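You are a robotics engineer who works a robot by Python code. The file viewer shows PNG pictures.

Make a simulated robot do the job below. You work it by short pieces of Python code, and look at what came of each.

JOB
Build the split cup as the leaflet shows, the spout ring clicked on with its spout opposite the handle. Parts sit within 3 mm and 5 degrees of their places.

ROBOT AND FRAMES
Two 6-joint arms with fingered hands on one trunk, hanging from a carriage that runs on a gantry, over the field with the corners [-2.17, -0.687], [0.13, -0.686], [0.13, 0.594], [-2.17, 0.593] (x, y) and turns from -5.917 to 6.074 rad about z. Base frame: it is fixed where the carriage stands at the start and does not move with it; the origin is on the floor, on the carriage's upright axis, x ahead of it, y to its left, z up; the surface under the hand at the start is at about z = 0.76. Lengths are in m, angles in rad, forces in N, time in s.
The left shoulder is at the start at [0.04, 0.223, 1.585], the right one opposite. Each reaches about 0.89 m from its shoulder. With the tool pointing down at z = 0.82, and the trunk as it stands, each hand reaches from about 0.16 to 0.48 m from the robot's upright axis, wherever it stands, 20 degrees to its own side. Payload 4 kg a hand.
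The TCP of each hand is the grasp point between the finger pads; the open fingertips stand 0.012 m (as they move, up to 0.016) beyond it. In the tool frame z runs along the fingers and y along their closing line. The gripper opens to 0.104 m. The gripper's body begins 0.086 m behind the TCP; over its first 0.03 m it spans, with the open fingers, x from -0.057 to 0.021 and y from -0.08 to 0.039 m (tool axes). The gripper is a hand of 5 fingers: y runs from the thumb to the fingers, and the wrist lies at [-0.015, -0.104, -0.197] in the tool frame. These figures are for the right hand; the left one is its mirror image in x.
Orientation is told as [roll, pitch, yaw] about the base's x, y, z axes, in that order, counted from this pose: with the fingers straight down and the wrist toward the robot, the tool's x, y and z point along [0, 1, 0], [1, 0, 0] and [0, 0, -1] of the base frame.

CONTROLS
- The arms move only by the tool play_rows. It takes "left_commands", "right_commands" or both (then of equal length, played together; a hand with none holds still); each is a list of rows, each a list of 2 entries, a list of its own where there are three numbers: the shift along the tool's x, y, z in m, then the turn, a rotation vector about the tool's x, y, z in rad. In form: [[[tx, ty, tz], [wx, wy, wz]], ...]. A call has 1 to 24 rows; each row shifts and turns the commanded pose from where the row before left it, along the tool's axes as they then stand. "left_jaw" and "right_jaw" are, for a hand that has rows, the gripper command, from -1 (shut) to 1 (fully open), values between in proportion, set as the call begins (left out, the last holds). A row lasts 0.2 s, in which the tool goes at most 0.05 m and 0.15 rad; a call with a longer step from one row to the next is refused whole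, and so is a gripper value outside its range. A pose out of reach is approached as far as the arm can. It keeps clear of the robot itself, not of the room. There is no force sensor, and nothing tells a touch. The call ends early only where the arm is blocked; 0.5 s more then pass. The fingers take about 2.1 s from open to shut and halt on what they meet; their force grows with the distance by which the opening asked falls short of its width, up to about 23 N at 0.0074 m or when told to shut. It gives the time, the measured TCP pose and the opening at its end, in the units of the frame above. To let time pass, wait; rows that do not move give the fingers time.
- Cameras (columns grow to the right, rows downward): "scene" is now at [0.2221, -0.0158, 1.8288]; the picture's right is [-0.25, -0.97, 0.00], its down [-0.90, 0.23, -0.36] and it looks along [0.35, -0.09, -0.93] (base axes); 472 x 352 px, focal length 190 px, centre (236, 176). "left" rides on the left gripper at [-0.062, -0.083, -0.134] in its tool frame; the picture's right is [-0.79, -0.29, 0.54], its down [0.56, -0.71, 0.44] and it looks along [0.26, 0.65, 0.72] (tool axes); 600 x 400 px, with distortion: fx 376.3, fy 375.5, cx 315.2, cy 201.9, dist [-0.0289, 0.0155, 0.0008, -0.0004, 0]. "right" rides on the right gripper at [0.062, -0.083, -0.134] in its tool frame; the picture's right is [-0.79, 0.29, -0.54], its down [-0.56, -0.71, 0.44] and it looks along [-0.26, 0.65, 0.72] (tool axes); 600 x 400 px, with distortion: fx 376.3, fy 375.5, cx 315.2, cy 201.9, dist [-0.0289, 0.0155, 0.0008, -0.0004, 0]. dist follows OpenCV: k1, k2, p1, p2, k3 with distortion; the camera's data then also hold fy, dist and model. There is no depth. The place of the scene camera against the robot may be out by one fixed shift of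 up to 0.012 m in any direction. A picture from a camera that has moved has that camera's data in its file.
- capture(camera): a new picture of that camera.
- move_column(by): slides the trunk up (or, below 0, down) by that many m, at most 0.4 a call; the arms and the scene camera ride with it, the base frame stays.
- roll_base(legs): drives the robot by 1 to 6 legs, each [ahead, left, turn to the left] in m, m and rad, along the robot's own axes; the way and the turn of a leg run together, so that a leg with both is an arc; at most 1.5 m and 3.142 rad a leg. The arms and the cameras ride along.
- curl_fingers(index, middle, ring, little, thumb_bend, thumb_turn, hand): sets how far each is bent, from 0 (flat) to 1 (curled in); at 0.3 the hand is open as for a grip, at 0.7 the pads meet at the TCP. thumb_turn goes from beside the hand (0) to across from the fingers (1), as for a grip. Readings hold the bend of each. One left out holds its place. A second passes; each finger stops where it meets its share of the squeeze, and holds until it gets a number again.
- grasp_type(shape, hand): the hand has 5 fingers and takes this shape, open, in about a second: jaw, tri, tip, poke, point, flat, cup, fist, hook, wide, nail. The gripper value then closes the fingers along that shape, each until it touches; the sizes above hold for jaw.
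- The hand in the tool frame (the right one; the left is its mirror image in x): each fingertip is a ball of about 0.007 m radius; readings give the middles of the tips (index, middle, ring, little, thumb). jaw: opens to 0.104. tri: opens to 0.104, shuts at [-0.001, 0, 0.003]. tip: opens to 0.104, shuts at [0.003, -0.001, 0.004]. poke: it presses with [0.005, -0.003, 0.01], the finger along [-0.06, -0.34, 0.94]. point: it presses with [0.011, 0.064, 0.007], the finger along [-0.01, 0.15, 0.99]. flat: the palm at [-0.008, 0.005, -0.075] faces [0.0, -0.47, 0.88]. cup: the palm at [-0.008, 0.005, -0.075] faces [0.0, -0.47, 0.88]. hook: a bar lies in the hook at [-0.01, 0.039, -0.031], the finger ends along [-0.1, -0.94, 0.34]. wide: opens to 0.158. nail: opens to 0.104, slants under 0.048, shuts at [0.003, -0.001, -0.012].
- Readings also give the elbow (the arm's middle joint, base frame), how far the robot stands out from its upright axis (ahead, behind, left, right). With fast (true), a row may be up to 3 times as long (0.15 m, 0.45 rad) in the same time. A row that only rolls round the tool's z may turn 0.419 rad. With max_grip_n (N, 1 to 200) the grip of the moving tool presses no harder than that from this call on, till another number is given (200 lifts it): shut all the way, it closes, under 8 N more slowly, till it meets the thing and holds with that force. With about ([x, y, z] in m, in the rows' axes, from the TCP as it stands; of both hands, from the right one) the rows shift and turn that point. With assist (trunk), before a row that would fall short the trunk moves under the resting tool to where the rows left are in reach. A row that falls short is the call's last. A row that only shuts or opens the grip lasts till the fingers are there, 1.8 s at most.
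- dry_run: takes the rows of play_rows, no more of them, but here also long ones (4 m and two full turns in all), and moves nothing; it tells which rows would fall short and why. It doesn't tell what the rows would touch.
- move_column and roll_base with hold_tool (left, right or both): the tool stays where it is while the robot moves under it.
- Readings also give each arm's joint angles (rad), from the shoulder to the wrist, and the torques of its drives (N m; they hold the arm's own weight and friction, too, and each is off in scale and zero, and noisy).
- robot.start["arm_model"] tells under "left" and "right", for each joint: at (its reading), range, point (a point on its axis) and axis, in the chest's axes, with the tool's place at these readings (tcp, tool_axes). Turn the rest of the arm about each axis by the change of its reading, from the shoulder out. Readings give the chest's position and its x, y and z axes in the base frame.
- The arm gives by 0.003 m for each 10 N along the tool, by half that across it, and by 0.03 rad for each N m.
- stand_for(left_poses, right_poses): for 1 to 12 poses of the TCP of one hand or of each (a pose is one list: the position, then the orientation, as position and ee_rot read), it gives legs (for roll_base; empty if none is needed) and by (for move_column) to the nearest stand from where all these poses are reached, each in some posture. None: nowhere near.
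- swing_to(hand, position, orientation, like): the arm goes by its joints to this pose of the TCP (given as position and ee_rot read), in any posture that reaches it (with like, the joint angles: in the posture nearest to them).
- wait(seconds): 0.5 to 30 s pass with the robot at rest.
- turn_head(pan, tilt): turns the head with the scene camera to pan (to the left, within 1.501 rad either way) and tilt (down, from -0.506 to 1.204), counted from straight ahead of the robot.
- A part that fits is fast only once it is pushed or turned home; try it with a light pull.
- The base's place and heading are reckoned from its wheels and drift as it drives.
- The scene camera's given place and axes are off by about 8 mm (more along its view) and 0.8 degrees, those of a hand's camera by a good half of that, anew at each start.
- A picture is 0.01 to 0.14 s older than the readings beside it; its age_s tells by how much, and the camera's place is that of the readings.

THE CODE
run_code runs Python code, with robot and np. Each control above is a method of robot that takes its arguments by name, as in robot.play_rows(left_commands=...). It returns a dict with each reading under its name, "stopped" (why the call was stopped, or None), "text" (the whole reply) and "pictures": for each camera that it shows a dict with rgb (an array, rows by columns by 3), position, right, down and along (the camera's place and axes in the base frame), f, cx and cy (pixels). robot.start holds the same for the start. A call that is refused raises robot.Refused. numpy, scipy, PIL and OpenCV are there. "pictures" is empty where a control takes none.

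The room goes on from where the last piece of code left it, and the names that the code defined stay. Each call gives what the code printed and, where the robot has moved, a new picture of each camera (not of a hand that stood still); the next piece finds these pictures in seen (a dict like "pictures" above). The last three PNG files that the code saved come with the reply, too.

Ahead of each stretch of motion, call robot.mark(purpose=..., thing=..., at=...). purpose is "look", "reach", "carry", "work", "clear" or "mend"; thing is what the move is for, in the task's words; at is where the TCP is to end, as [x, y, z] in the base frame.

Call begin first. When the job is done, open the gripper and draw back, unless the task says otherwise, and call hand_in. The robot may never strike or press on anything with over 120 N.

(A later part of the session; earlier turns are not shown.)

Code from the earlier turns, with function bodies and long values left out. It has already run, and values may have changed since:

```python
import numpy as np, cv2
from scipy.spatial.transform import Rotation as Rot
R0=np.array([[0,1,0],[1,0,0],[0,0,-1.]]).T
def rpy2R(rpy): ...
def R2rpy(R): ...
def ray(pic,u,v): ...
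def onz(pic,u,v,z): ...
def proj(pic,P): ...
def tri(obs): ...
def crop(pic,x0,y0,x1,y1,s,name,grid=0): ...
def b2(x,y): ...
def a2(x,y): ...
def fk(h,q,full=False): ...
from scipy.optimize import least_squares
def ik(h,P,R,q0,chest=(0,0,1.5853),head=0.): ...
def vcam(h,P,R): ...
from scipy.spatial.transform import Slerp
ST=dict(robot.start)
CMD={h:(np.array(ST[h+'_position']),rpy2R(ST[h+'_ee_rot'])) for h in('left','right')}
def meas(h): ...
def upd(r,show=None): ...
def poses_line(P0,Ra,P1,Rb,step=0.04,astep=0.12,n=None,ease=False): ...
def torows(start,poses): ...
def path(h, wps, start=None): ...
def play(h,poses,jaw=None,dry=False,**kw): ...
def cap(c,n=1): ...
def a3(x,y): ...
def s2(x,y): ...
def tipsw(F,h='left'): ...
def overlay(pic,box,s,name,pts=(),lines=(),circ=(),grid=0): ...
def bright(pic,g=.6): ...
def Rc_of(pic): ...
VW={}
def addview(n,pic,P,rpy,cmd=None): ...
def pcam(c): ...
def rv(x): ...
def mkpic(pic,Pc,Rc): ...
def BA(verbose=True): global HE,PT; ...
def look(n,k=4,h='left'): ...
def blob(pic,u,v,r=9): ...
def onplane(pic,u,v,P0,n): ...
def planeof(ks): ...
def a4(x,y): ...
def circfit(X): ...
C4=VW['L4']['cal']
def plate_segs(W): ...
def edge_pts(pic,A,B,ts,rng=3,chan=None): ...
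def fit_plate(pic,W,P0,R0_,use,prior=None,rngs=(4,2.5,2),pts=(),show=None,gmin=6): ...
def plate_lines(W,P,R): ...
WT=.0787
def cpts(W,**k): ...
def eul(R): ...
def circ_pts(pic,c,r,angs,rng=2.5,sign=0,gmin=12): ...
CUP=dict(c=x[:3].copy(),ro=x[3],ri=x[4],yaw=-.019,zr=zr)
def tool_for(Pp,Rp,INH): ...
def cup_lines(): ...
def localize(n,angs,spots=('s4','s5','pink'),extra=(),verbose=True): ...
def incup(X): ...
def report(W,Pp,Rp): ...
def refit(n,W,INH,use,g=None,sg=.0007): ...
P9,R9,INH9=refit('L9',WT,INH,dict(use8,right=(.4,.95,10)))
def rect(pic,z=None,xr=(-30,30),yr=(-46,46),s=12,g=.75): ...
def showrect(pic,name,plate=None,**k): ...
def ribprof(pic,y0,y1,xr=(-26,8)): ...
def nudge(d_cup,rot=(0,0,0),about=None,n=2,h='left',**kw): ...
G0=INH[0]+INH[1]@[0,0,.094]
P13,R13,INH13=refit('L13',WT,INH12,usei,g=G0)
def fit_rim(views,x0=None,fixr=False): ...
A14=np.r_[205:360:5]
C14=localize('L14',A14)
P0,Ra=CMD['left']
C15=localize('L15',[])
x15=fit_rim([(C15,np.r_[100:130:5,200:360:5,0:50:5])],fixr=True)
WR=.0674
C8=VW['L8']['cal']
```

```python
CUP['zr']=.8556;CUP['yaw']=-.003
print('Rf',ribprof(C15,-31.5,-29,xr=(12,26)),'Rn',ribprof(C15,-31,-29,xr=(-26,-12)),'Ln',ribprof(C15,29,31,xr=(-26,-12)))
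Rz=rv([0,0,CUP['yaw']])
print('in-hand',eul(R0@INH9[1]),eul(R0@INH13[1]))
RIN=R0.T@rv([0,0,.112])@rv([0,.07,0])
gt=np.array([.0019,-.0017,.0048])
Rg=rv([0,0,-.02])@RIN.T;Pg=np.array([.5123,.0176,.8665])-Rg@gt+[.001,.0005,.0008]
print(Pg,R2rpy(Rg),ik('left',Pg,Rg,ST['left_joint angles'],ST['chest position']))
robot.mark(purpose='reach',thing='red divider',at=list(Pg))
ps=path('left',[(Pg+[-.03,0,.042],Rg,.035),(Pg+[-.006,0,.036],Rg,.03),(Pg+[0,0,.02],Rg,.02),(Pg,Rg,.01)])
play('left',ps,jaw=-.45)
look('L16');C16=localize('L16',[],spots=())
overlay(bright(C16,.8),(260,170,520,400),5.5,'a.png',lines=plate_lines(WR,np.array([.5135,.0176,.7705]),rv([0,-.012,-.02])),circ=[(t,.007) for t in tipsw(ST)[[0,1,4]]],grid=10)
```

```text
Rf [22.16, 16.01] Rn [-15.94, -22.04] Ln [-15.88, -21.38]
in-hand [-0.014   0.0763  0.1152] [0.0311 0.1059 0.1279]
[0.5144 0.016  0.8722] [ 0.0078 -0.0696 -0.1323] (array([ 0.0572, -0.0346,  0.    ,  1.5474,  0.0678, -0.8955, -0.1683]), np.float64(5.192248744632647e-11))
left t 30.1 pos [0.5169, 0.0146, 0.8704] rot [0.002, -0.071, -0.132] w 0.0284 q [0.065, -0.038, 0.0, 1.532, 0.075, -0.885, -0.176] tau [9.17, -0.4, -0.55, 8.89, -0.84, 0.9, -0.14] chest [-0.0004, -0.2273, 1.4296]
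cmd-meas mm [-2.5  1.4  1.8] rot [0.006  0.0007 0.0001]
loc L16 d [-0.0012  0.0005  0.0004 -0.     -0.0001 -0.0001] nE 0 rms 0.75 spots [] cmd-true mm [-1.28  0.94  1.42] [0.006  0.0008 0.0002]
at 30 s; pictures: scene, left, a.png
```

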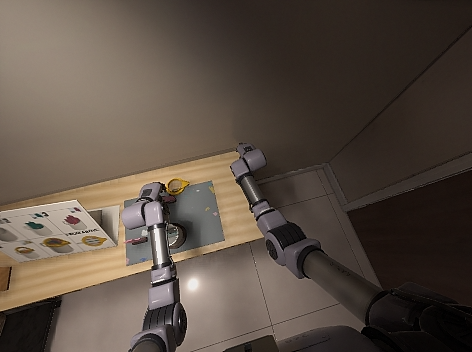

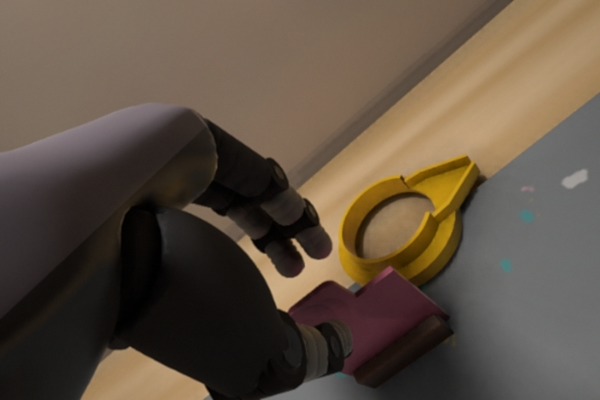

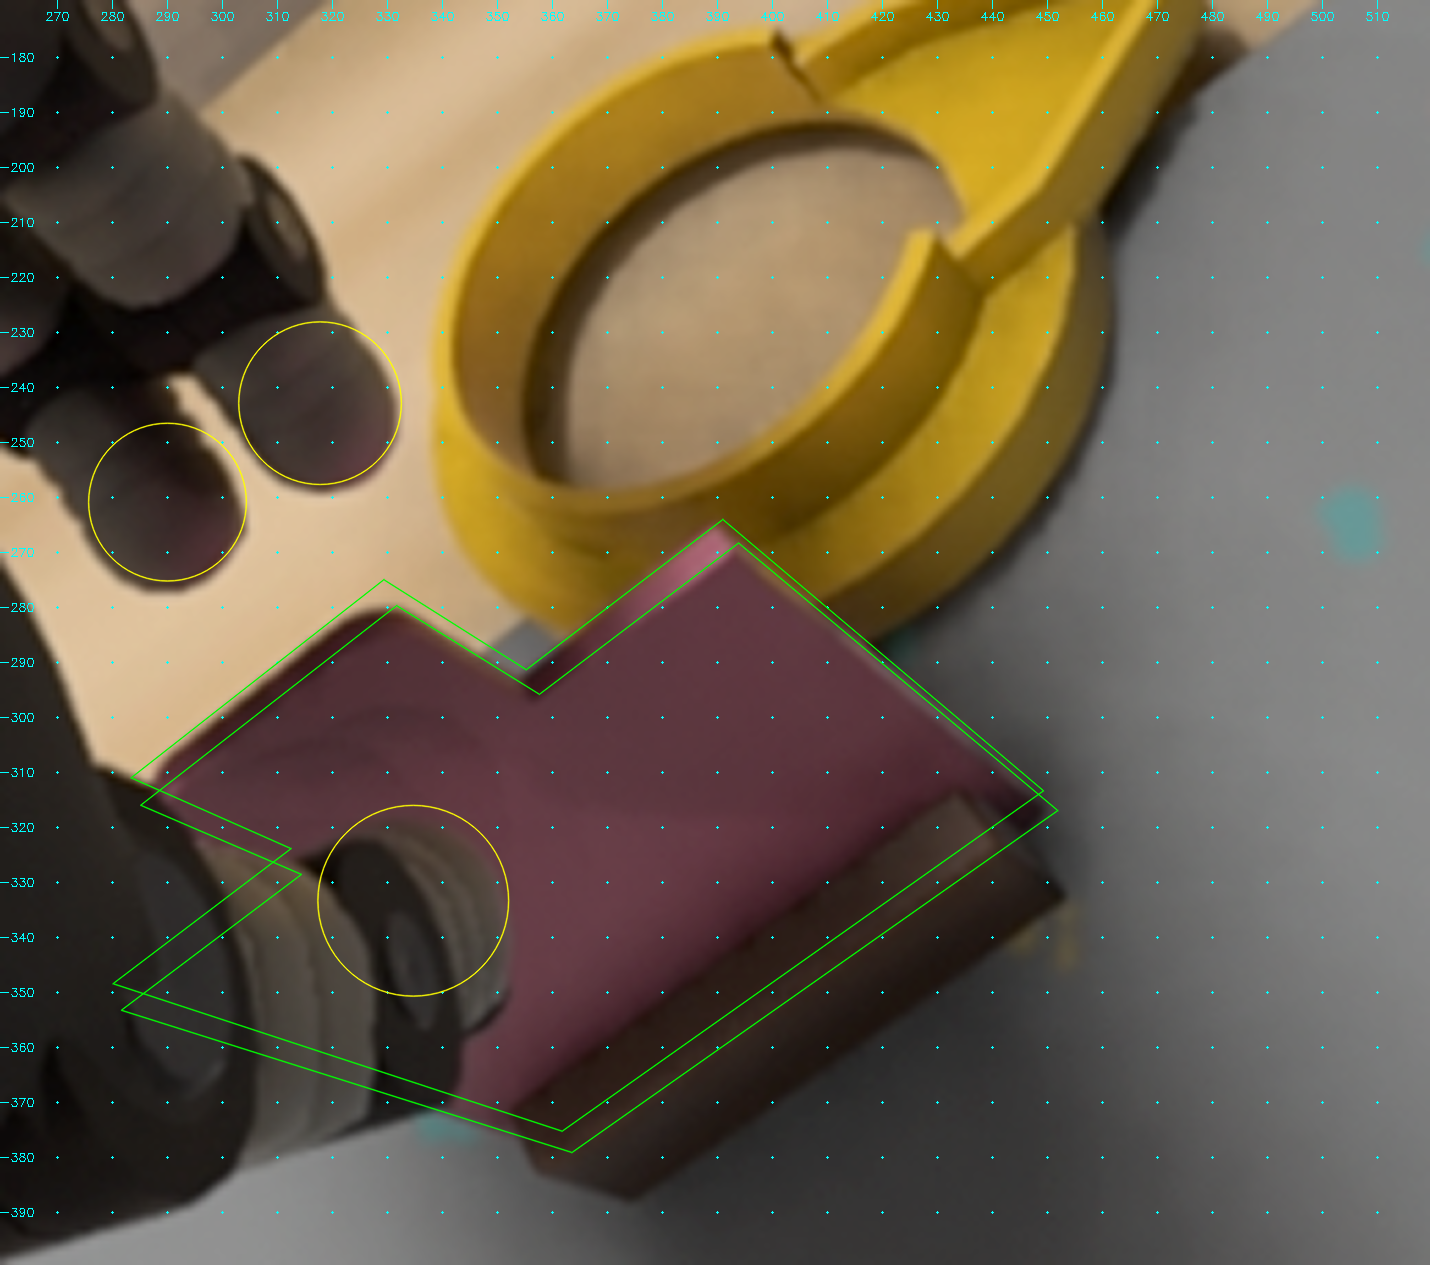

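```python
C16=localize('L16',[],spots=('s4','s5'));v=VW['L16']
Pp,Rp=fit_plate(C16,WR,np.array([.5135,.0176,.7705]),rv([0,-.012,-.02]),dict(right=(.3,.95,12),shb=(.1,.9,8),shf=(.1,.6,6),tabr=(.2,.8,4),left=(.1,.17,3)),prior=lambda P,R:np.r_[(P[2]-.7705)/.0003,eul(R)[0]/.003,(eul(R)[2]+.02)/.005,eul(R)[1]/.02])
g=v['Rt'].T@(Pp+Rp@[0,0,.096]-v['Pt']);print(Pp,eul(Rp),g)
d=v['Rt']@(g-gt);print(d)
P0,Ra=CMD['left'];d=np.clip(d,-.003,.003)
robot.mark(purpose='reach',thing='red divider',at=list(P0+d))
play('left',[(P0+d,Ra)]+[(P0+d,Ra)]*6,jaw=-1,max_grip_n=14)
look('L17');C17=localize('L17',[],spots=('s4','s5'));v=VW['L17']
print(ST['left_fingertips'],ST['left_bend'])
crop(bright(C17,.8),260,170,520,400,5,'a.png',grid=10)
```

```text
loc L16 d [-0.0003 -0.0003  0.0008 -0.0004 -0.0004 -0.    ] nE 0 rms 0.79 spots [[0.0, -0.1], [0.0, -0.0]] cmd-true mm [-2.23  1.65  1.02] [0.0064 0.001  0.0001]
{'right': (12, -0.21, 0.88), 'shb': (8, -0.36, 0.22), 'shf': (5, 0.37, 0.08), 'tabr': (4, 0.45, 0.05), 'left': (2, 0.11, 0.31)} sd [0.0006 0.0003 0.0007 0.0033 0.0084 0.0068]
[0.5151 0.0174 0.771 ] [-0.0022 -0.0254 -0.0152] [ 0.0027 -0.0046  0.0039]
[-0.0028  0.0012  0.0007]
left t 32.0 pos [0.5129, 0.0153, 0.8717] rot [0.004, -0.071, -0.132] w 0.0001 q [0.051, -0.037, 0.0, 1.55, 0.075, -0.89, -0.176] tau [8.85, -0.71, -0.64, 9.19, -0.91, 0.81, -0.14] chest [-0.0005, -0.2273, 1.4296]
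cmd-meas mm [-1.3  1.9  1.2] rot [ 0.004   0.0009 -0.    ]
loc L17 d [-0.0003  0.      0.0004 -0.0004 -0.0002 -0.0001] nE 0 rms 0.7 spots [[0.0, -0.0], [-0.0, -0.0]] cmd-true mm [-1.07  1.86  0.84] [0.0044 0.0012 0.0001]
[[-0.0054, 0.0037, 0.0045], [0.0106, 0.0029, 0.0034], [0.0258, -0.0077, -0.0596], [0.0417, -0.0089, -0.065], [0.0007, -0.0096, 0.002]] [0.7, 0.71, 0.97, 0.99, 0.68, 1.0]
at 32 s; pictures: scene, left, a.png
```

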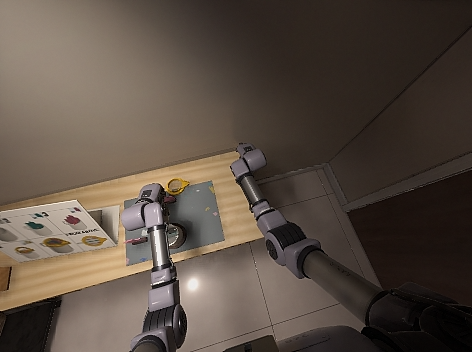

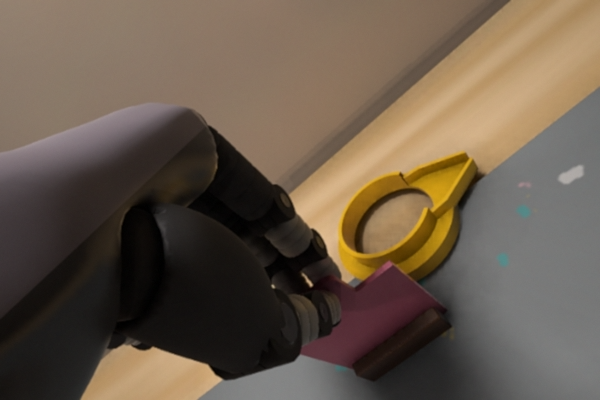

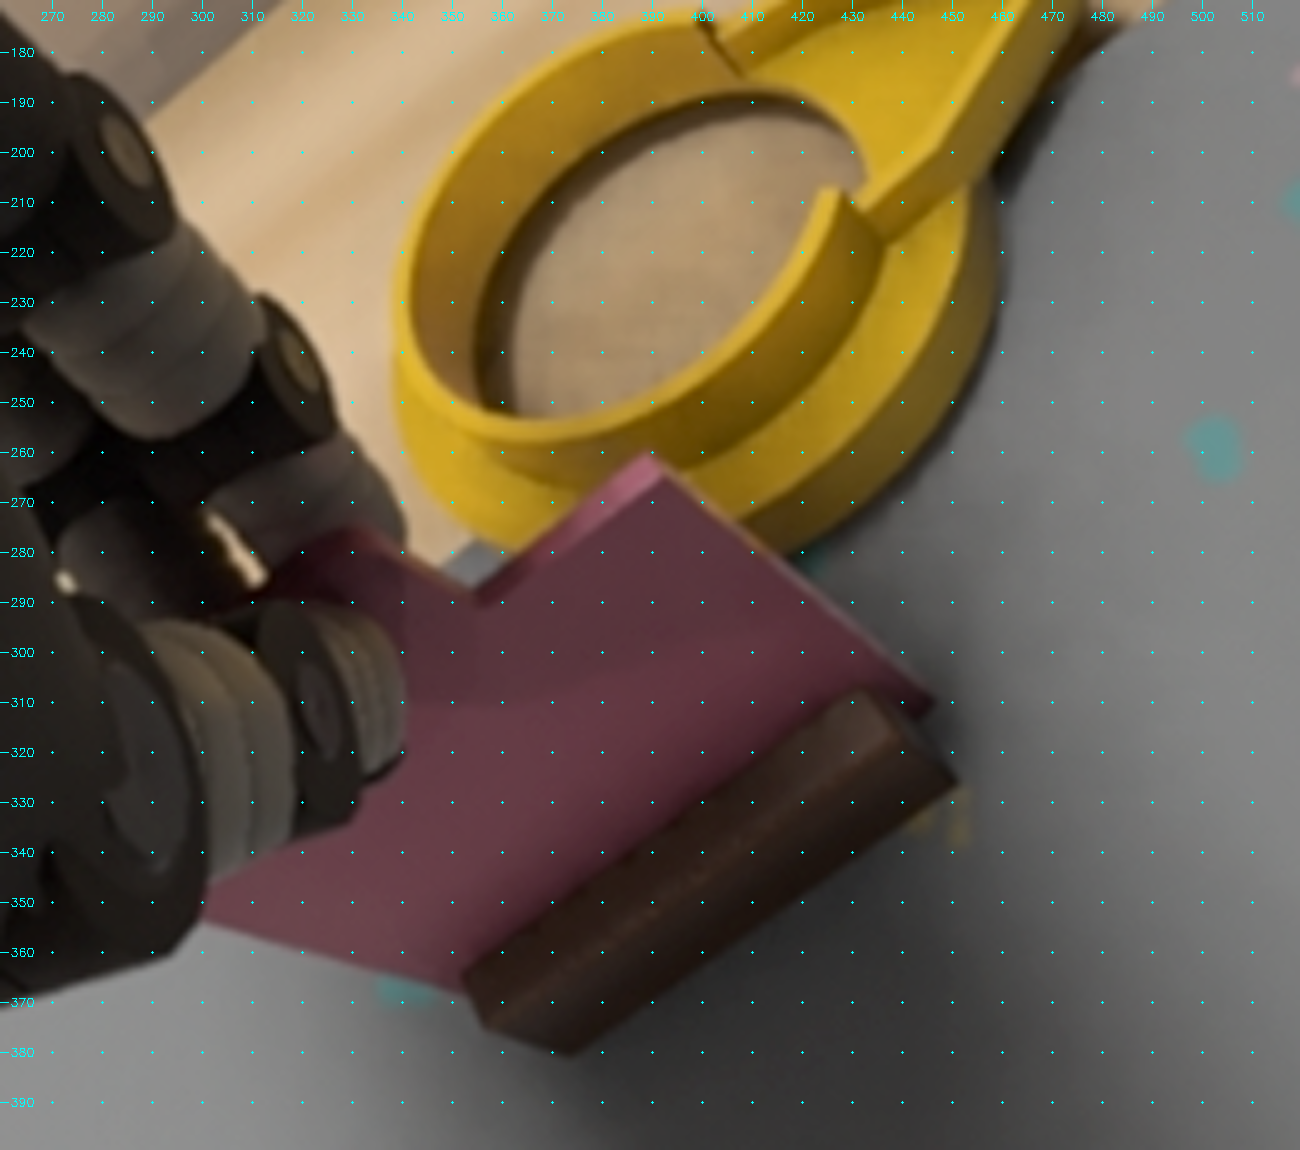

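```python
def fromcup(X): return rv([0,0,CUP['yaw']])@np.array(X,float)/1e3+[CUP['c'][0],CUP['c'][1],CUP['zr']]
def plate_at(W,corner,tilt):
    Rp=rv([0,0,CUP['yaw']])@rv([tilt,0,0]);return fromcup(corner)-Rp@[0,-W/2,0],Rp
Pp,Rp=fit_plate(C17,WR,np.array([.5145,.0176,.7705]),rv([0,-.02,-.02]),dict(right=(.1,.95,12),shb=(.1,.9,8),shf=(.1,.6,6),tabr=(.2,.8,4),left=(.1,.45,8),bot=(.92,.97,2)),prior=lambda P,R:np.r_[(P[2]-.7705)/.0003,eul(R)[0]/.005])
G0=v['Rt'].T@(Pp+Rp@[0,0,.094]-v['Pt']);print(Pp,eul(Rp),G0)
Rin=v['Rt'].T@Rp;print(eul(R0@Rin))
Rin=Slerp([0,1],Rot.from_matrix([Rin,RIN]))(.7).as_matrix()
INH=(G0-Rin@[0,0,.094],Rin)
P,R=tool_for(*plate_at(WR,[19.1,-31.7,13],.09),INH)
print(P,R2rpy(R),ik('left',P,R,ST['left_joint angles'],ST['chest position']))
P0,Ra=CMD['left']
robot.mark(purpose='carry',thing='red divider',at=list(P))
ps=path('left',[(P0+[0,0,.024],Ra,.008),(P0+[-.002,0,.05],Ra,.026),(P0+[-.025,0,.09],Ra,.048),(P+[.06,0,.014],R,.04),(P+[.012,0,.01],R,.026),(P,R,.008)])
play('left',ps)
look('L18');C18=localize('L18',np.r_[100:130:4,200:280:4]);v=VW['L18']
overlay(bright(C18,.8),(290,230,530,400),6,'a.png',lines=plate_lines(WR,v['Pt']+v['Rt']@INH[0],v['Rt']@INH[1])+cup_lines(),grid=10)
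```

```text
{'right': (12, 0.28, 1.02), 'shb': (8, -0.26, 0.33), 'shf': (6, 0.23, 0.16), 'tabr': (3, 0.06, 0.03), 'left': (8, -0.06, 0.2), 'bot': (1, -0.1, 0.0)} sd [0.0002 0.0002 0.0003 0.0027 0.0031 0.0038]
[0.5159 0.0184 0.7705] [ 0.0057 -0.0389 -0.0302] [ 0.0026 -0.0013  0.0076]
[0.0094 0.0324 0.1017]
[0.3685 0.0094 0.9726] [ 0.0932 -0.0486 -0.1168] (array([-0.3235, -0.2163,  0.    ,  2.2298, -0.1195, -1.1986, -0.2875]), np.float64(2.1089938357662846e-11))
left t 34.2 pos [0.4264, 0.0084, 0.9874] rot [0.087, -0.046, -0.117] w 0.0 q [-0.134, -0.195, 0.0, 2.114, -0.127, -1.278, -0.257] tau [6.24, -2.31, -0.49, 8.12, -0.71, 0.74, -0.07] chest [-0.0003, -0.2271, 1.4296]
cmd-meas mm [-57.9   1.  -14.8] rot [ 0.0058 -0.0033  0.0005]
loc L18 d [-0.0175  0.0002 -0.0076  0.0003  0.0016 -0.0001] nE 0 rms 18.81 spots [[-0.2, -0.1], [18.3, 8.0], [-0.1, -0.1]] cmd-true mm [-40.4    0.81  -7.19] [ 0.0056 -0.005   0.0006]
at 34 s; pictures: scene, left, a.png
```

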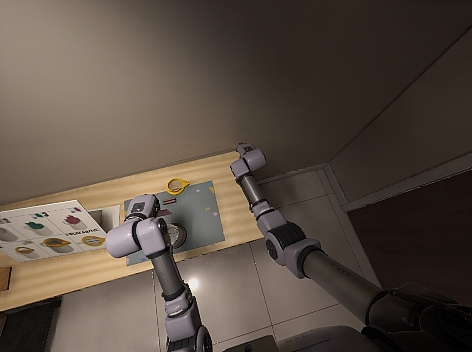

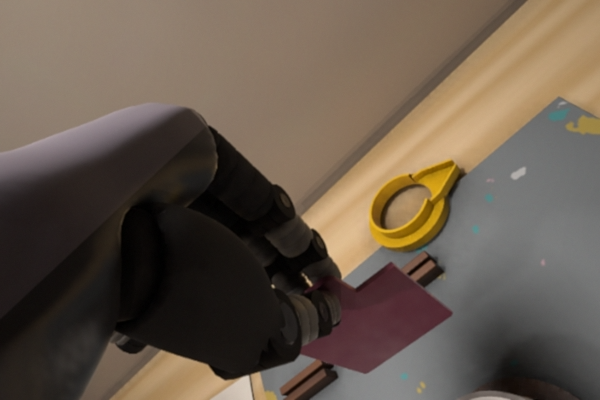

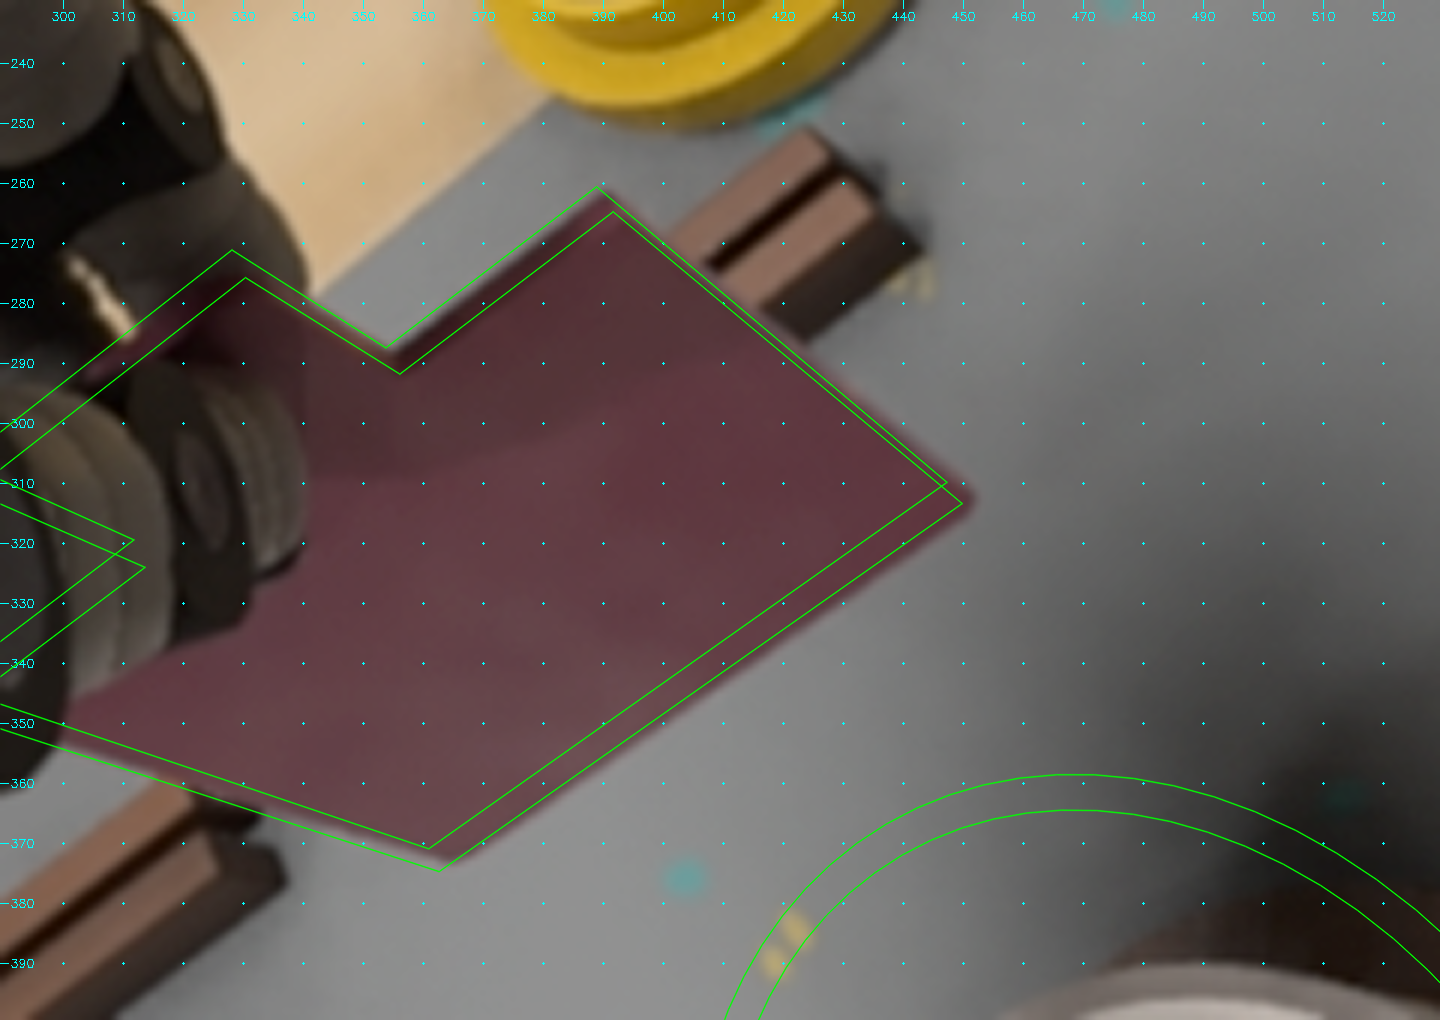

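```python
Ptgt,Rtgt=CMD['left']
CMD['left']=meas('left')
ps=path('left',[(Ptgt+[.012,0,.01],Rtgt,.012),(Ptgt,Rtgt,.008)])
r=play('left',ps,dry=True)
print({k:v for k,v in r.items() if k not in('pictures','text')})
print(ST['left_elbow'],ST['robot x, y, heading'])
r=robot.dry_run(left_commands=[[[0,0,0],[0,0,0]]]);print(r['text'])
print(tipsw(ST))
```

```text
left hand would fall short: row 1, 2, 3, 4, 5, 6 (row 1: the arm would meet the robot's body; short by 0.009 m and 0.0 rad; the last pose is in reach with the trunk moved by -0.05 m; with assist the robot looks for a place from which the rows are in reach)
left fingertips at the last pose, as now bent (base frame): [[0.373, 0.005, 0.967], [0.373, 0.021, 0.97], [0.363, 0.032, 1.039], [0.363, 0.048, 1.045], [0.36, 0.012, 0.969]]
{'stopped': None, 'left hand would fall short': "row 1, 2, 3, 4, 5, 6 (row 1: the arm would meet the robot's body; short by 0.009 m and 0.0 rad; the last pose is in reach with the trunk moved by -0.05 m; with assist the robot looks for a place from which the rows are in reach)", 'left fingertips at the last pose, as now bent (base frame)': [[0.373, 0.005, 0.967], [0.373, 0.021, 0.97], [0.363, 0.032, 1.039], [0.363, 0.048, 1.045], [0.36, 0.012, 0.969]]}
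[0.0249, -0.0726, 1.0919] [0.0014, -0.2258, 0.008]
every row is in reach
left fingertips at the last pose, as now bent (base frame): [[0.431, 0.004, 0.982], [0.431, 0.02, 0.985], [0.421, 0.032, 1.054], [0.421, 0.047, 1.06], [0.418, 0.011, 0.984]]
[[0.4297 0.003  0.9826]
 [0.4307 0.0188 0.9851]
 [0.4215 0.0302 1.0544]
 [0.4199 0.0455 1.0607]
 [0.4171 0.0104 0.985 ]]
at 34 s; pictures: scene
```

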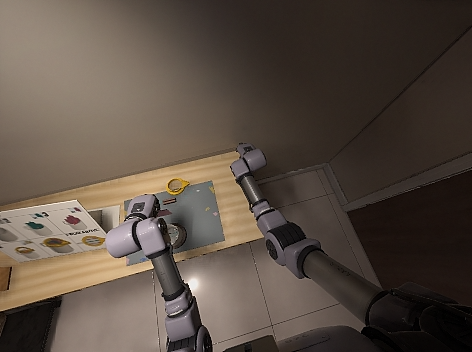

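```python
CMD['left']=(np.array([.4272,.0094,.9868]),Rtgt);VW['L18']['cmd']=CMD['left']
C18=localize('L18',[],spots=('s4','s5','pink','s2'));v=VW['L18']
useR=dict(bot=(.04,.96,24),left=(.05,.55,12),right=(.1,.95,16),shb=(.1,.9,8),tabr=(.1,.5,3))
P18,R18,INH18=refit('L18',WR,INH,useR,g=G0,sg=.001)
print(eul(R0@INH18[1]),INH18[0]+INH18[1]@[0,0,.094])
for Wt in(.066,.067,.068):
    print(Wt);refit('L18',Wt,INH,useR,g=G0,sg=.001)
def plate_atL(W,corner,tilt):
    Rp=rv([0,0,CUP['yaw']])@rv([tilt,0,0]);return fromcup(corner)-Rp@[0,W/2,0],Rp
P,R=tool_for(*plate_atL(WR,[19.1,31.7,9],-.09),INH18)
print(P,R2rpy(R),ik('left',P,R,ST['left_joint angles'],ST['chest position']))
ps=path('left',[(P+[.012,0,.012],R,.025,.09),(P,R,.008)])
r=play('left',ps,dry=True)
for cx in(19.1,-19.1):
  for zz,tl in((9,-.09),(-3,-.09),(-12,0),(-66,0)):
    Pq,Rq=tool_for(*plate_atL(WR,[cx,34,zz],tl),INH18)
    r=play('left',path('left',[(P,R,.04),(Pq,Rq,.04)]),dry=True);print(cx,zz,ik('left',Pq,Rq,ST['left_joint angles'],ST['chest position'])[0].round(2))
```

```text
loc L18 d [ 0.0005 -0.0002  0.0003 -0.0003 -0.0004 -0.0001] nE 0 rms 0.38 spots [[-0.0, -0.1], [0.1, -0.1], [0.0, -0.0], [-0.1, 0.1]] cmd-true mm [ 0.3   1.21 -0.9 ] [ 0.0061 -0.003   0.0007]
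{'bot': (24, -0.02, 0.05), 'left': (12, -0.12, 0.55), 'right': (16, 0.07, 0.7), 'shb': (8, -0.01, 0.05), 'tabr': (3, -0.1, 0.05)} sd [0.0002 0.0002 0.0005 0.0019 0.0016 0.0025]
plate bottom in cup frame mm: L [77.27 32.65 32.14] R [ 76.1  -34.59  27.58] mid [76.68 -0.97 29.86] tab [ 77.8   -7.34 123.64] eul [ 0.0676  0.013  -0.0166]
[-0.0144  0.0674  0.0922] [ 0.0028 -0.0011  0.0087]
0.066
{'bot': (24, -0.01, 0.06), 'left': (12, -0.07, 0.44), 'right': (16, -0.02, 0.71), 'shb': (8, -0.01, 0.04), 'tabr': (3, 0.08, 0.06)} sd [0.0002 0.0002 0.0005 0.0018 0.0016 0.0026]
plate bottom in cup frame mm: L [75.86 30.72 35.41] R [ 74.9  -35.11  30.8 ] mid [75.38 -2.19 33.1 ] tab [ 75.53  -8.76 126.87] eul [ 0.0699  0.0026 -0.0144]
0.067
{'bot': (24, -0.01, 0.04), 'left': (12, -0.09, 0.52), 'right': (16, 0.02, 0.7), 'shb': (8, -0.01, 0.05), 'tabr': (3, -0.05, 0.06)} sd [0.0002 0.0002 0.0005 0.0018 0.0016 0.0025]
plate bottom in cup frame mm: L [76.89 32.11 33.01] R [ 75.78 -34.72  28.44] mid [76.33 -1.3  30.73] tab [ 77.19  -7.73 124.5 ] eul [ 0.0682  0.0102 -0.0158]
0.068
{'bot': (24, -0.02, 0.05), 'left': (12, -0.14, 0.6), 'right': (16, 0.1, 0.69), 'shb': (8, -0.01, 0.05), 'tabr': (3, -0.15, 0.05)} sd [0.0002 0.0002 0.0005 0.0019 0.0017 0.0026]
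plate bottom in cup frame mm: L [77.91 33.51 30.62] R [ 76.67 -34.32  26.08] mid [77.29 -0.41 28.35] tab [ 78.84  -6.71 122.13] eul [ 0.0668  0.0177 -0.017 ]
[0.3682 0.0237 0.9702] [-0.0693 -0.0739 -0.0901] (array([-0.3611,  0.0275,  0.    ,  2.248 ,  0.1385, -1.1723, -0.0561]), np.float64(2.9028076127194648e-08))
every row is in reach
left fingertips at the last pose, as now bent (base frame): [[0.372, 0.017, 0.967], [0.372, 0.033, 0.967], [0.361, 0.056, 1.033], [0.36, 0.073, 1.036], [0.359, 0.025, 0.968]]
every row is in reach
left fingertips at the last pose, as now bent (base frame): [[0.372, 0.02, 0.967], [0.372, 0.036, 0.967], [0.361, 0.059, 1.033], [0.361, 0.075, 1.036], [0.359, 0.027, 0.968]]
19.1 9 [-0.36  0.04  0.    2.25  0.15 -1.17 -0.05]
every row is in reach
left fingertips at the last pose, as now bent (base frame): [[0.372, 0.02, 0.955], [0.372, 0.036, 0.955], [0.361, 0.059, 1.021], [0.361, 0.075, 1.024], [0.359, 0.027, 0.956]]
19.1 -3 [-0.37  0.04  0.    2.21  0.15 -1.13 -0.05]
every row is in reach
left fingertips at the last pose, as now bent (base frame): [[0.372, 0.011, 0.942], [0.372, 0.027, 0.944], [0.361, 0.044, 1.011], [0.361, 0.06, 1.017], [0.359, 0.018, 0.944]]
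19.1 -12 [-0.36 -0.1   0.    2.17 -0.   -1.1  -0.17]
every row is in reach
left fingertips at the last pose, as now bent (base frame): [[0.372, 0.011, 0.889], [0.372, 0.027, 0.89], [0.361, 0.043, 0.957], [0.36, 0.06, 0.963], [0.359, 0.018, 0.89]]
19.1 -66 [-0.37 -0.08  0.    2.    0.01 -0.93 -0.16]
every row is in reach
left fingertips at the last pose, as now bent (base frame): [[0.334, 0.02, 0.967], [0.334, 0.036, 0.967], [0.323, 0.059, 1.033], [0.322, 0.075, 1.036], [0.321, 0.027, 0.967]]
-19.1 9 [-0.49  0.05  0.    2.33  0.15 -1.12 -0.05]
every row is in reach
left fingertips at the last pose, as now bent (base frame): [[0.334, 0.02, 0.955], [0.334, 0.036, 0.955], [0.323, 0.059, 1.021], [0.322, 0.075, 1.024], [0.321, 0.027, 0.956]]
-19.1 -3 [-0.49  0.04  0.    2.29  0.15 -1.08 -0.05]
every row is in reach
left fingertips at the last pose, as now bent (base frame): [[0.334, 0.011, 0.942], [0.334, 0.027, 0.944], [0.323, 0.044, 1.011], [0.322, 0.06, 1.017], [0.321, 0.018, 0.944]]
-19.1 -12 [-0.48 -0.11  0.    2.25  0.01 -1.06 -0.19]
every row is in reach
left fingertips at the last pose, as now bent (base frame): [[0.334, 0.011, 0.889], [0.334, 0.027, 0.89], [0.323, 0.044, 0.957], [0.322, 0.06, 0.963], [0.321, 0.018, 0.89]]
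-19.1 -66 [-0.48 -0.09  0.    2.08  0.02 -0.89 -0.18]
at 34 s; pictures: scene
```

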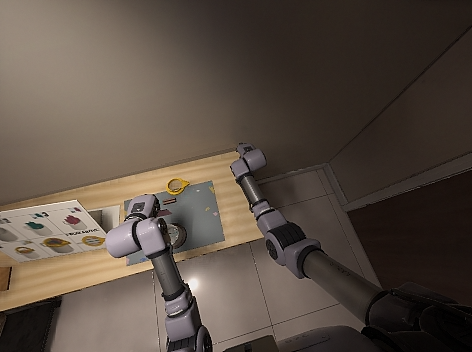

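```python
WR=.067
P18,R18,INH18=refit('L18',WR,INH,useR,g=G0,sg=.0004)
P,R=tool_for(*plate_atL(WR,[19.1,31.5,9],-.09),INH18);P=P+[0,.001,.0005]
robot.mark(purpose='carry',thing='red divider',at=list(P))
r=play('left',path('left',[(P+[.012,0,.012],R,.025,.09),(P,R,.008)]))
look('L19');C19=localize('L19',np.r_[85:130:4,205:280:4]);v=VW['L19']
P19,R19,INH19=refit('L19',WR,INH18,dict(useR,right=(.4,.95,10)),g=G0,sg=.0004)
print('Lf',ribprof(C19,29,31.5,xr=(12,26)),'Rf',ribprof(C19,-31.5,-29,xr=(12,26)),'Lm',ribprof(C19,35,37,xr=(-6,6)),'Rm',ribprof(C19,-37,-35,xr=(-6,6)))
showrect(C19,'a.png',(WR,P19,R19),s=15,xr=(-15,35))
overlay(bright(C19,.8),(310,240,510,400),7,'b.png',lines=plate_lines(WR,P19,R19)+cup_lines())
```

```text
{'bot': (24, -0.02, 0.04), 'left': (12, -0.09, 0.52), 'right': (16, 0.02, 0.7), 'shb': (8, 0.0, 0.05), 'tabr': (3, -0.06, 0.06)} sd [0.0001 0.0001 0.0003 0.0018 0.0014 0.0023]
plate bottom in cup frame mm: L [76.88 32.11 33.04] R [ 75.76 -34.73  28.48] mid [76.32 -1.31 30.76] tab [ 77.18  -7.73 124.54] eul [ 0.0682  0.0103 -0.0161]
left t 35.6 pos [0.3697, 0.0242, 0.9699] rot [-0.07, -0.072, -0.088] w 0.0 q [-0.354, 0.028, 0.0, 2.243, 0.141, -1.176, -0.058] tau [2.09, 0.82, -0.53, 8.79, -0.72, 0.96, -0.09] chest [-0.0004, -0.2273, 1.4296]
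cmd-meas mm [-0.9  0.7 -0.2] rot [-0.      0.0006 -0.003 ]
loc L19 d [-0.0004  0.0004 -0.0001  0.0008  0.      0.0015] nE 26 rms 0.31 spots [[-0.1, 0.0], [-0.1, 0.0], [-0.1, 0.1]] cmd-true mm [-0.43  0.29 -0.04] [-0.0008  0.0006 -0.0045]
{'bot': (24, 0.05, 0.41), 'left': (12, 0.09, 0.12), 'right': (10, -0.12, 0.27), 'shb': (8, -0.07, 0.11), 'tabr': (3, 0.17, 0.06)} sd [0.0002 0.0002 0.0005 0.0023 0.0017 0.003 ]
plate bottom in cup frame mm: L [18.9  31.95 10.58] R [ 18.87 -34.77  16.66] mid [18.88 -1.41 13.62] tab [ 19.03   7.13 107.23] eul [-0.091   0.0015 -0.0006]
Lf [21.41, 15.93] Rf [21.94, 15.83] Lm [] Rm [2.99, 0.17, -3.15]
at 36 s; pictures: scene, left, a.png, b.png
```

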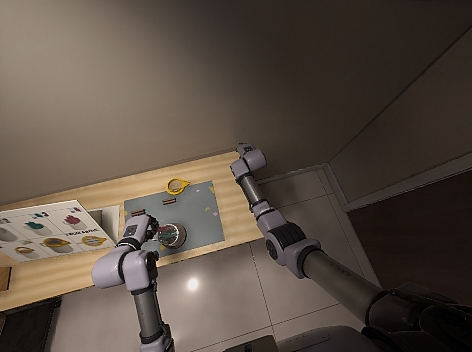

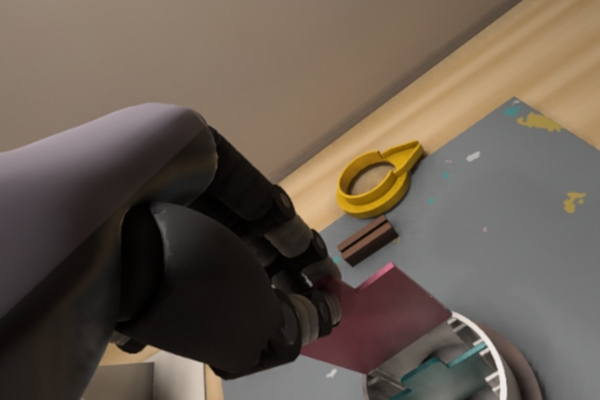

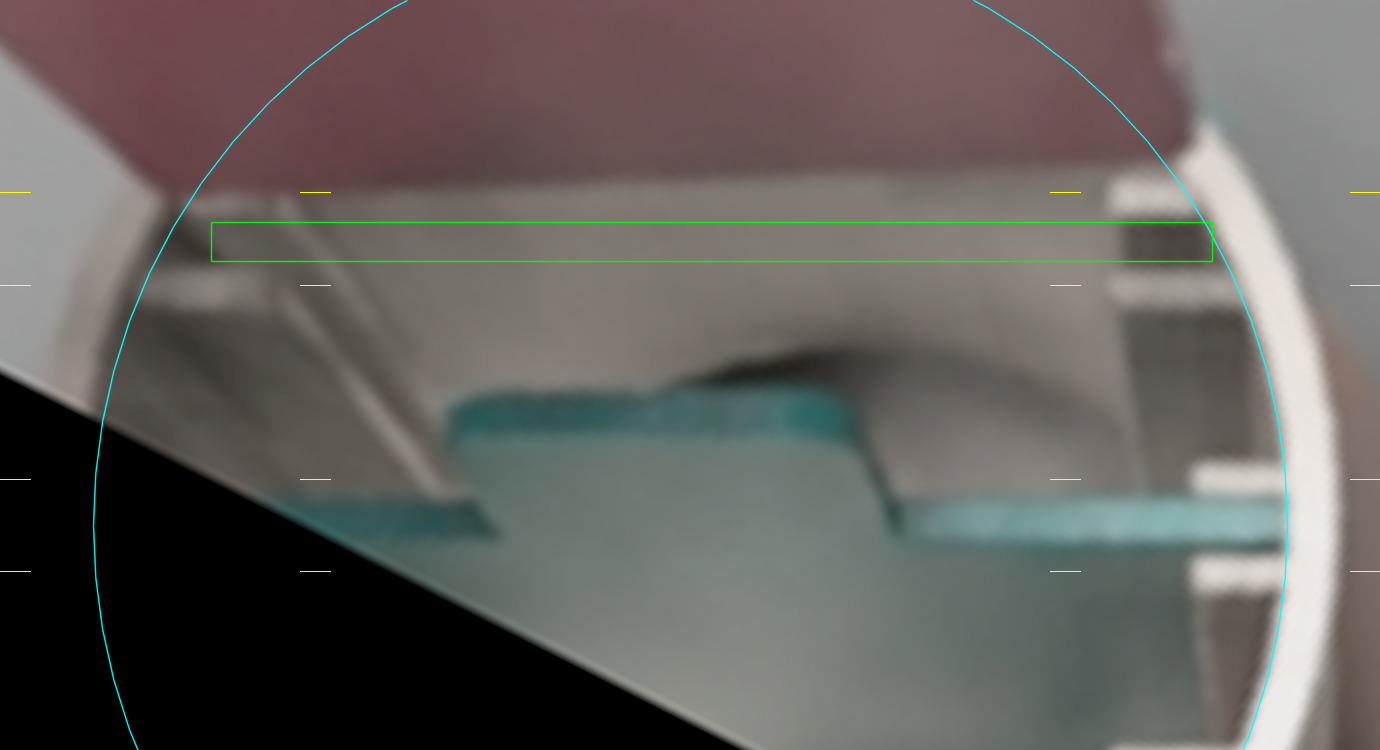

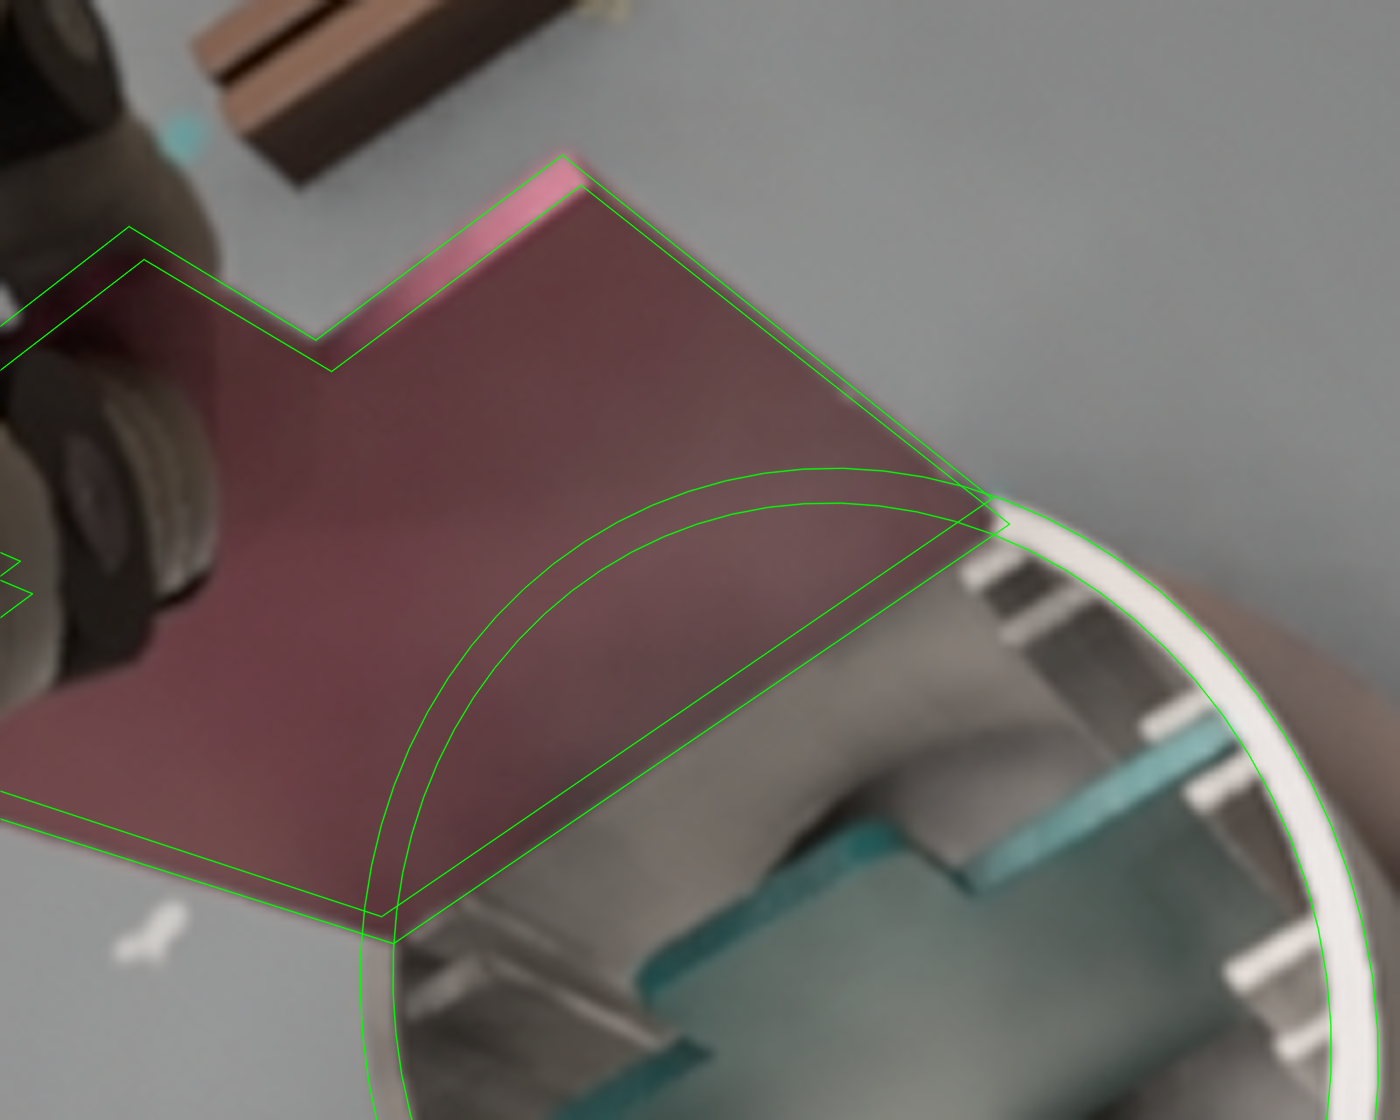

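```python
robot.mark(purpose='carry',thing='red divider',at=list(CMD['left'][0]+[0,.001,-.0095]))
nudge([0,.8,-9.3],n=3)
def check(n,W,INHp,use,angs,slot,xr):
    look(n);c=localize(n,angs)
    Pp,Rp,I=refit(n,W,INHp,use,g=G0,sg=.0004)
    print('L',ribprof(c,29,31.5,xr=slot),'R',ribprof(c,-31.5,-29,xr=slot))
    showrect(c,'a.png',(W,Pp,Rp),s=15,xr=xr)
    overlay(bright(c,.8),(310,240,510,400),6,'b.png',lines=plate_lines(W,Pp,Rp)+cup_lines())
    return Pp,Rp,I
useR2=dict(useR,right=(.4,.95,10))
P20,R20,INH20=check('L20',WR,INH19,useR2,np.r_[85:125:4,205:285:4],(12,26),(-5,35))
```

```text
left t 36.6 pos [0.369, 0.0268, 0.9593] rot [-0.07, -0.07, -0.088] w 0.0001 q [-0.361, 0.037, 0.0, 2.213, 0.147, -1.14, -0.058] tau [1.88, 1.19, -0.62, 8.75, -0.83, 0.92, -0.1] chest [-0.0005, -0.2273, 1.4296]
cmd-meas mm [-0.2 -1.1  1.1] rot [-0.0002 -0.0014 -0.003 ]
loc L20 d [-0.0004 -0.0003  0.0002  0.0005 -0.0002  0.0015] nE 30 rms 0.36 spots [[-0.1, -0.1], [-0.1, 0.0], [-0.1, 0.2]] cmd-true mm [ 0.2  -0.75  0.89] [-0.0007 -0.0011 -0.0046]
{'bot': (23, 0.06, 0.45), 'left': (11, 0.08, 0.17), 'right': (10, -0.16, 0.22), 'shb': (8, -0.04, 0.12), 'tabr': (3, 0.3, 0.01)} sd [0.0002 0.0002 0.0006 0.0026 0.0018 0.0031]
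plate bottom in cup frame mm: L [18.12 32.2  -0.03] R [ 16.62 -34.41   7.1 ] mid [17.37 -1.1   3.54] tab [18.32  8.88 97.  ] eul [-0.1066  0.0077 -0.0234]
L [15.8] R [15.81]
at 37 s; pictures: scene, left, a.png, b.png
```

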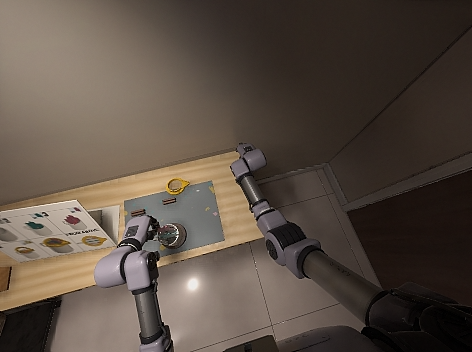

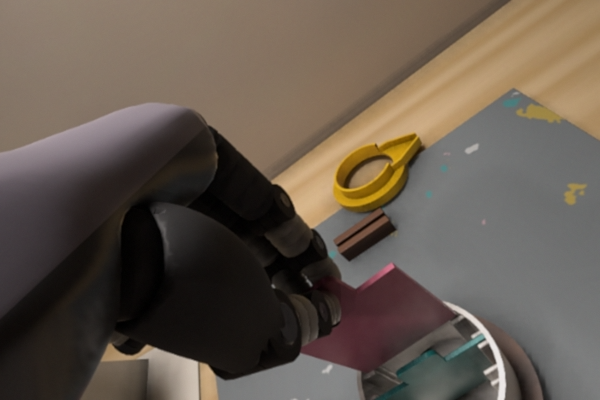

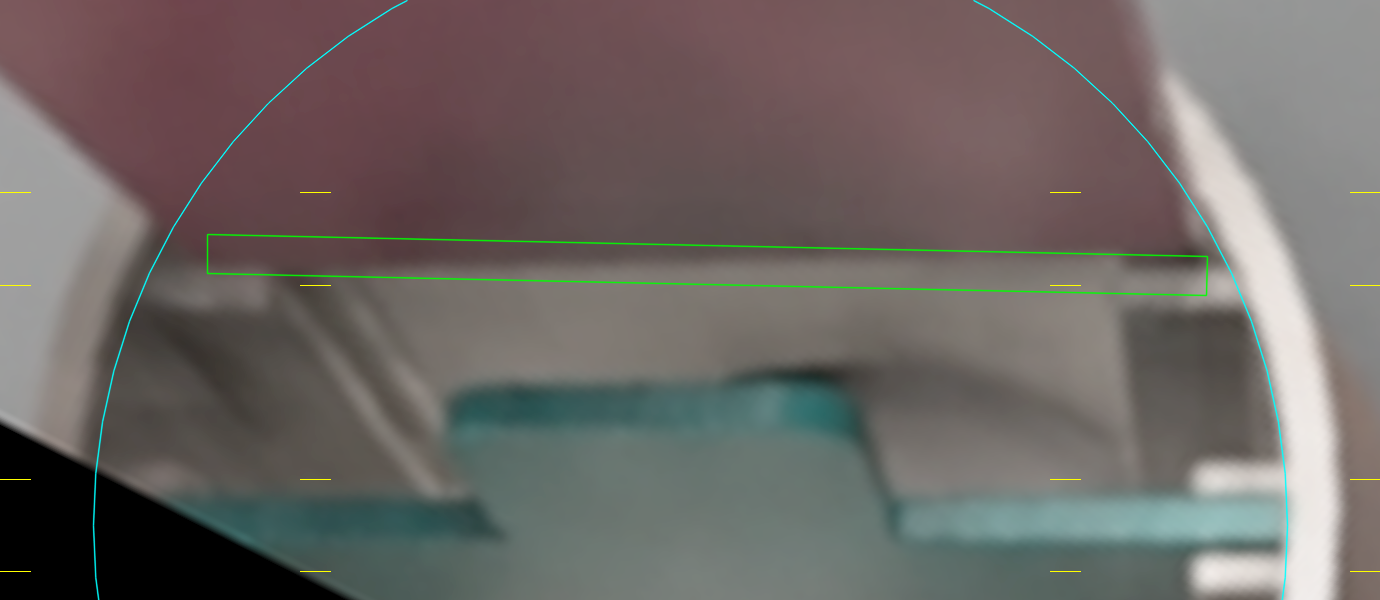

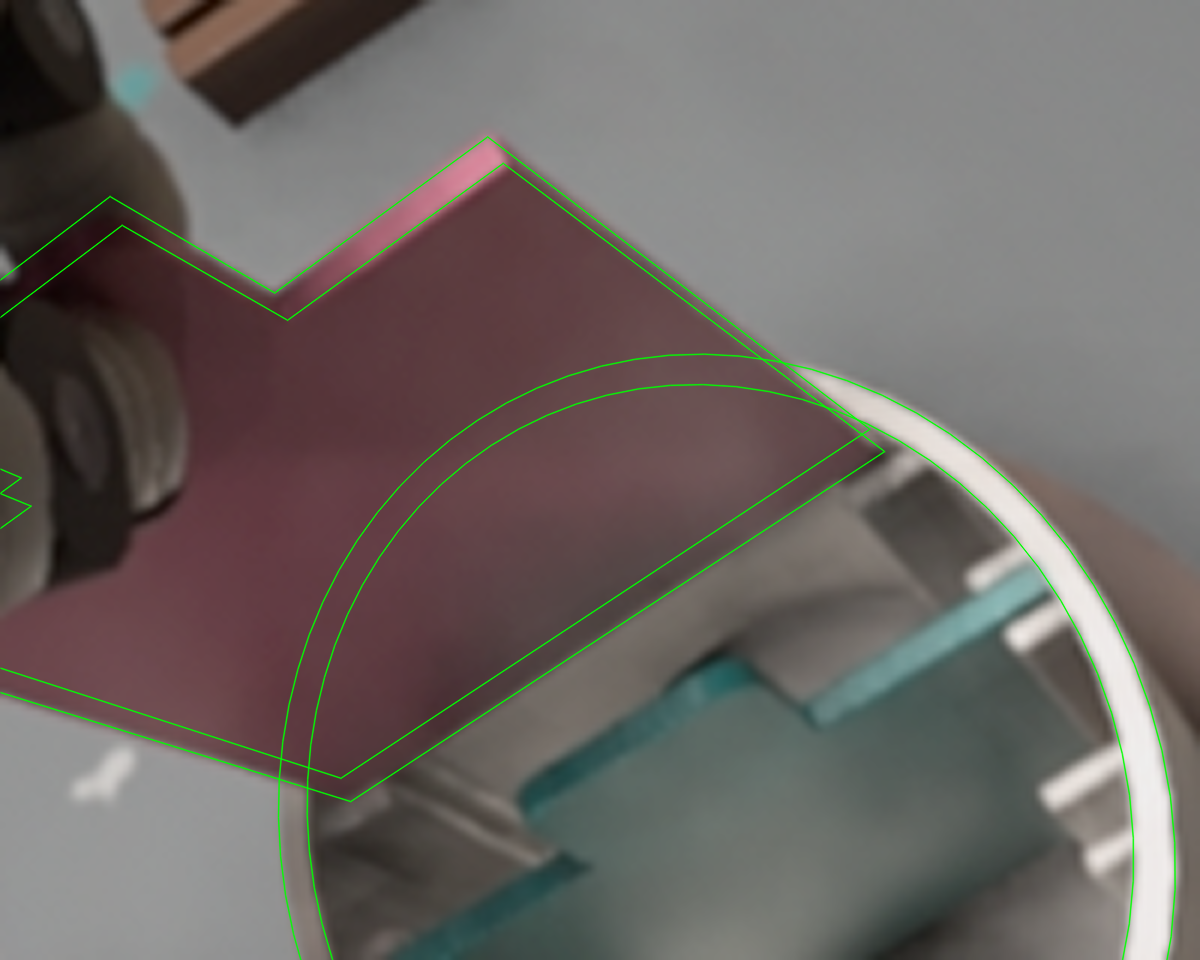

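```python
Lc=P20+R20@[0,WR/2,0]
robot.mark(purpose='carry',thing='red divider',at=list(CMD['left'][0]+[.001,0,.001]))
nudge([.8,0,1.0],(0,0,.022),Lc,n=2)
P21,R21,INH21=check('L21',WR,INH20,useR2,np.r_[85:125:4,205:285:4],(12,26),(-5,35))
```

```text
left t 37.5 pos [0.3704, 0.0253, 0.9613] rot [-0.069, -0.071, -0.066] w 0.0001 q [-0.354, 0.021, 0.0, 2.213, 0.127, -1.145, -0.049] tau [1.66, -0.19, -0.71, 8.58, -0.91, 0.84, -0.19] chest [-0.0004, -0.2273, 1.4296]
cmd-meas mm [-0.2  0.5  0.1] rot [-0.0011 -0.0003 -0.0031]
loc L21 d [ 0.0002  0.0005  0.0002 -0.0003  0.0002 -0.0015] nE 28 rms 0.39 spots [[0.1, -0.0], [0.1, -0.1], [0.1, 0.2]] cmd-true mm [-0.41 -0.01 -0.13] [-0.0008 -0.0005 -0.0016]
{'bot': (23, 0.05, 0.42), 'left': (12, 0.05, 0.25), 'right': (10, -0.14, 0.27), 'shb': (8, -0.0, 0.04), 'tabr': (3, 0.27, 0.01)} sd [0.0002 0.0002 0.0004 0.0024 0.0015 0.0028]
plate bottom in cup frame mm: L [19.77 31.43  1.45] R [ 19.79 -35.17   8.68] mid [19.78 -1.87  5.06] tab [20.47  8.27 98.51] eul [-0.1081  0.0073 -0.0006]
L [15.62] R [21.21, 15.85]
at 37 s; pictures: scene, a.png, b.png
```

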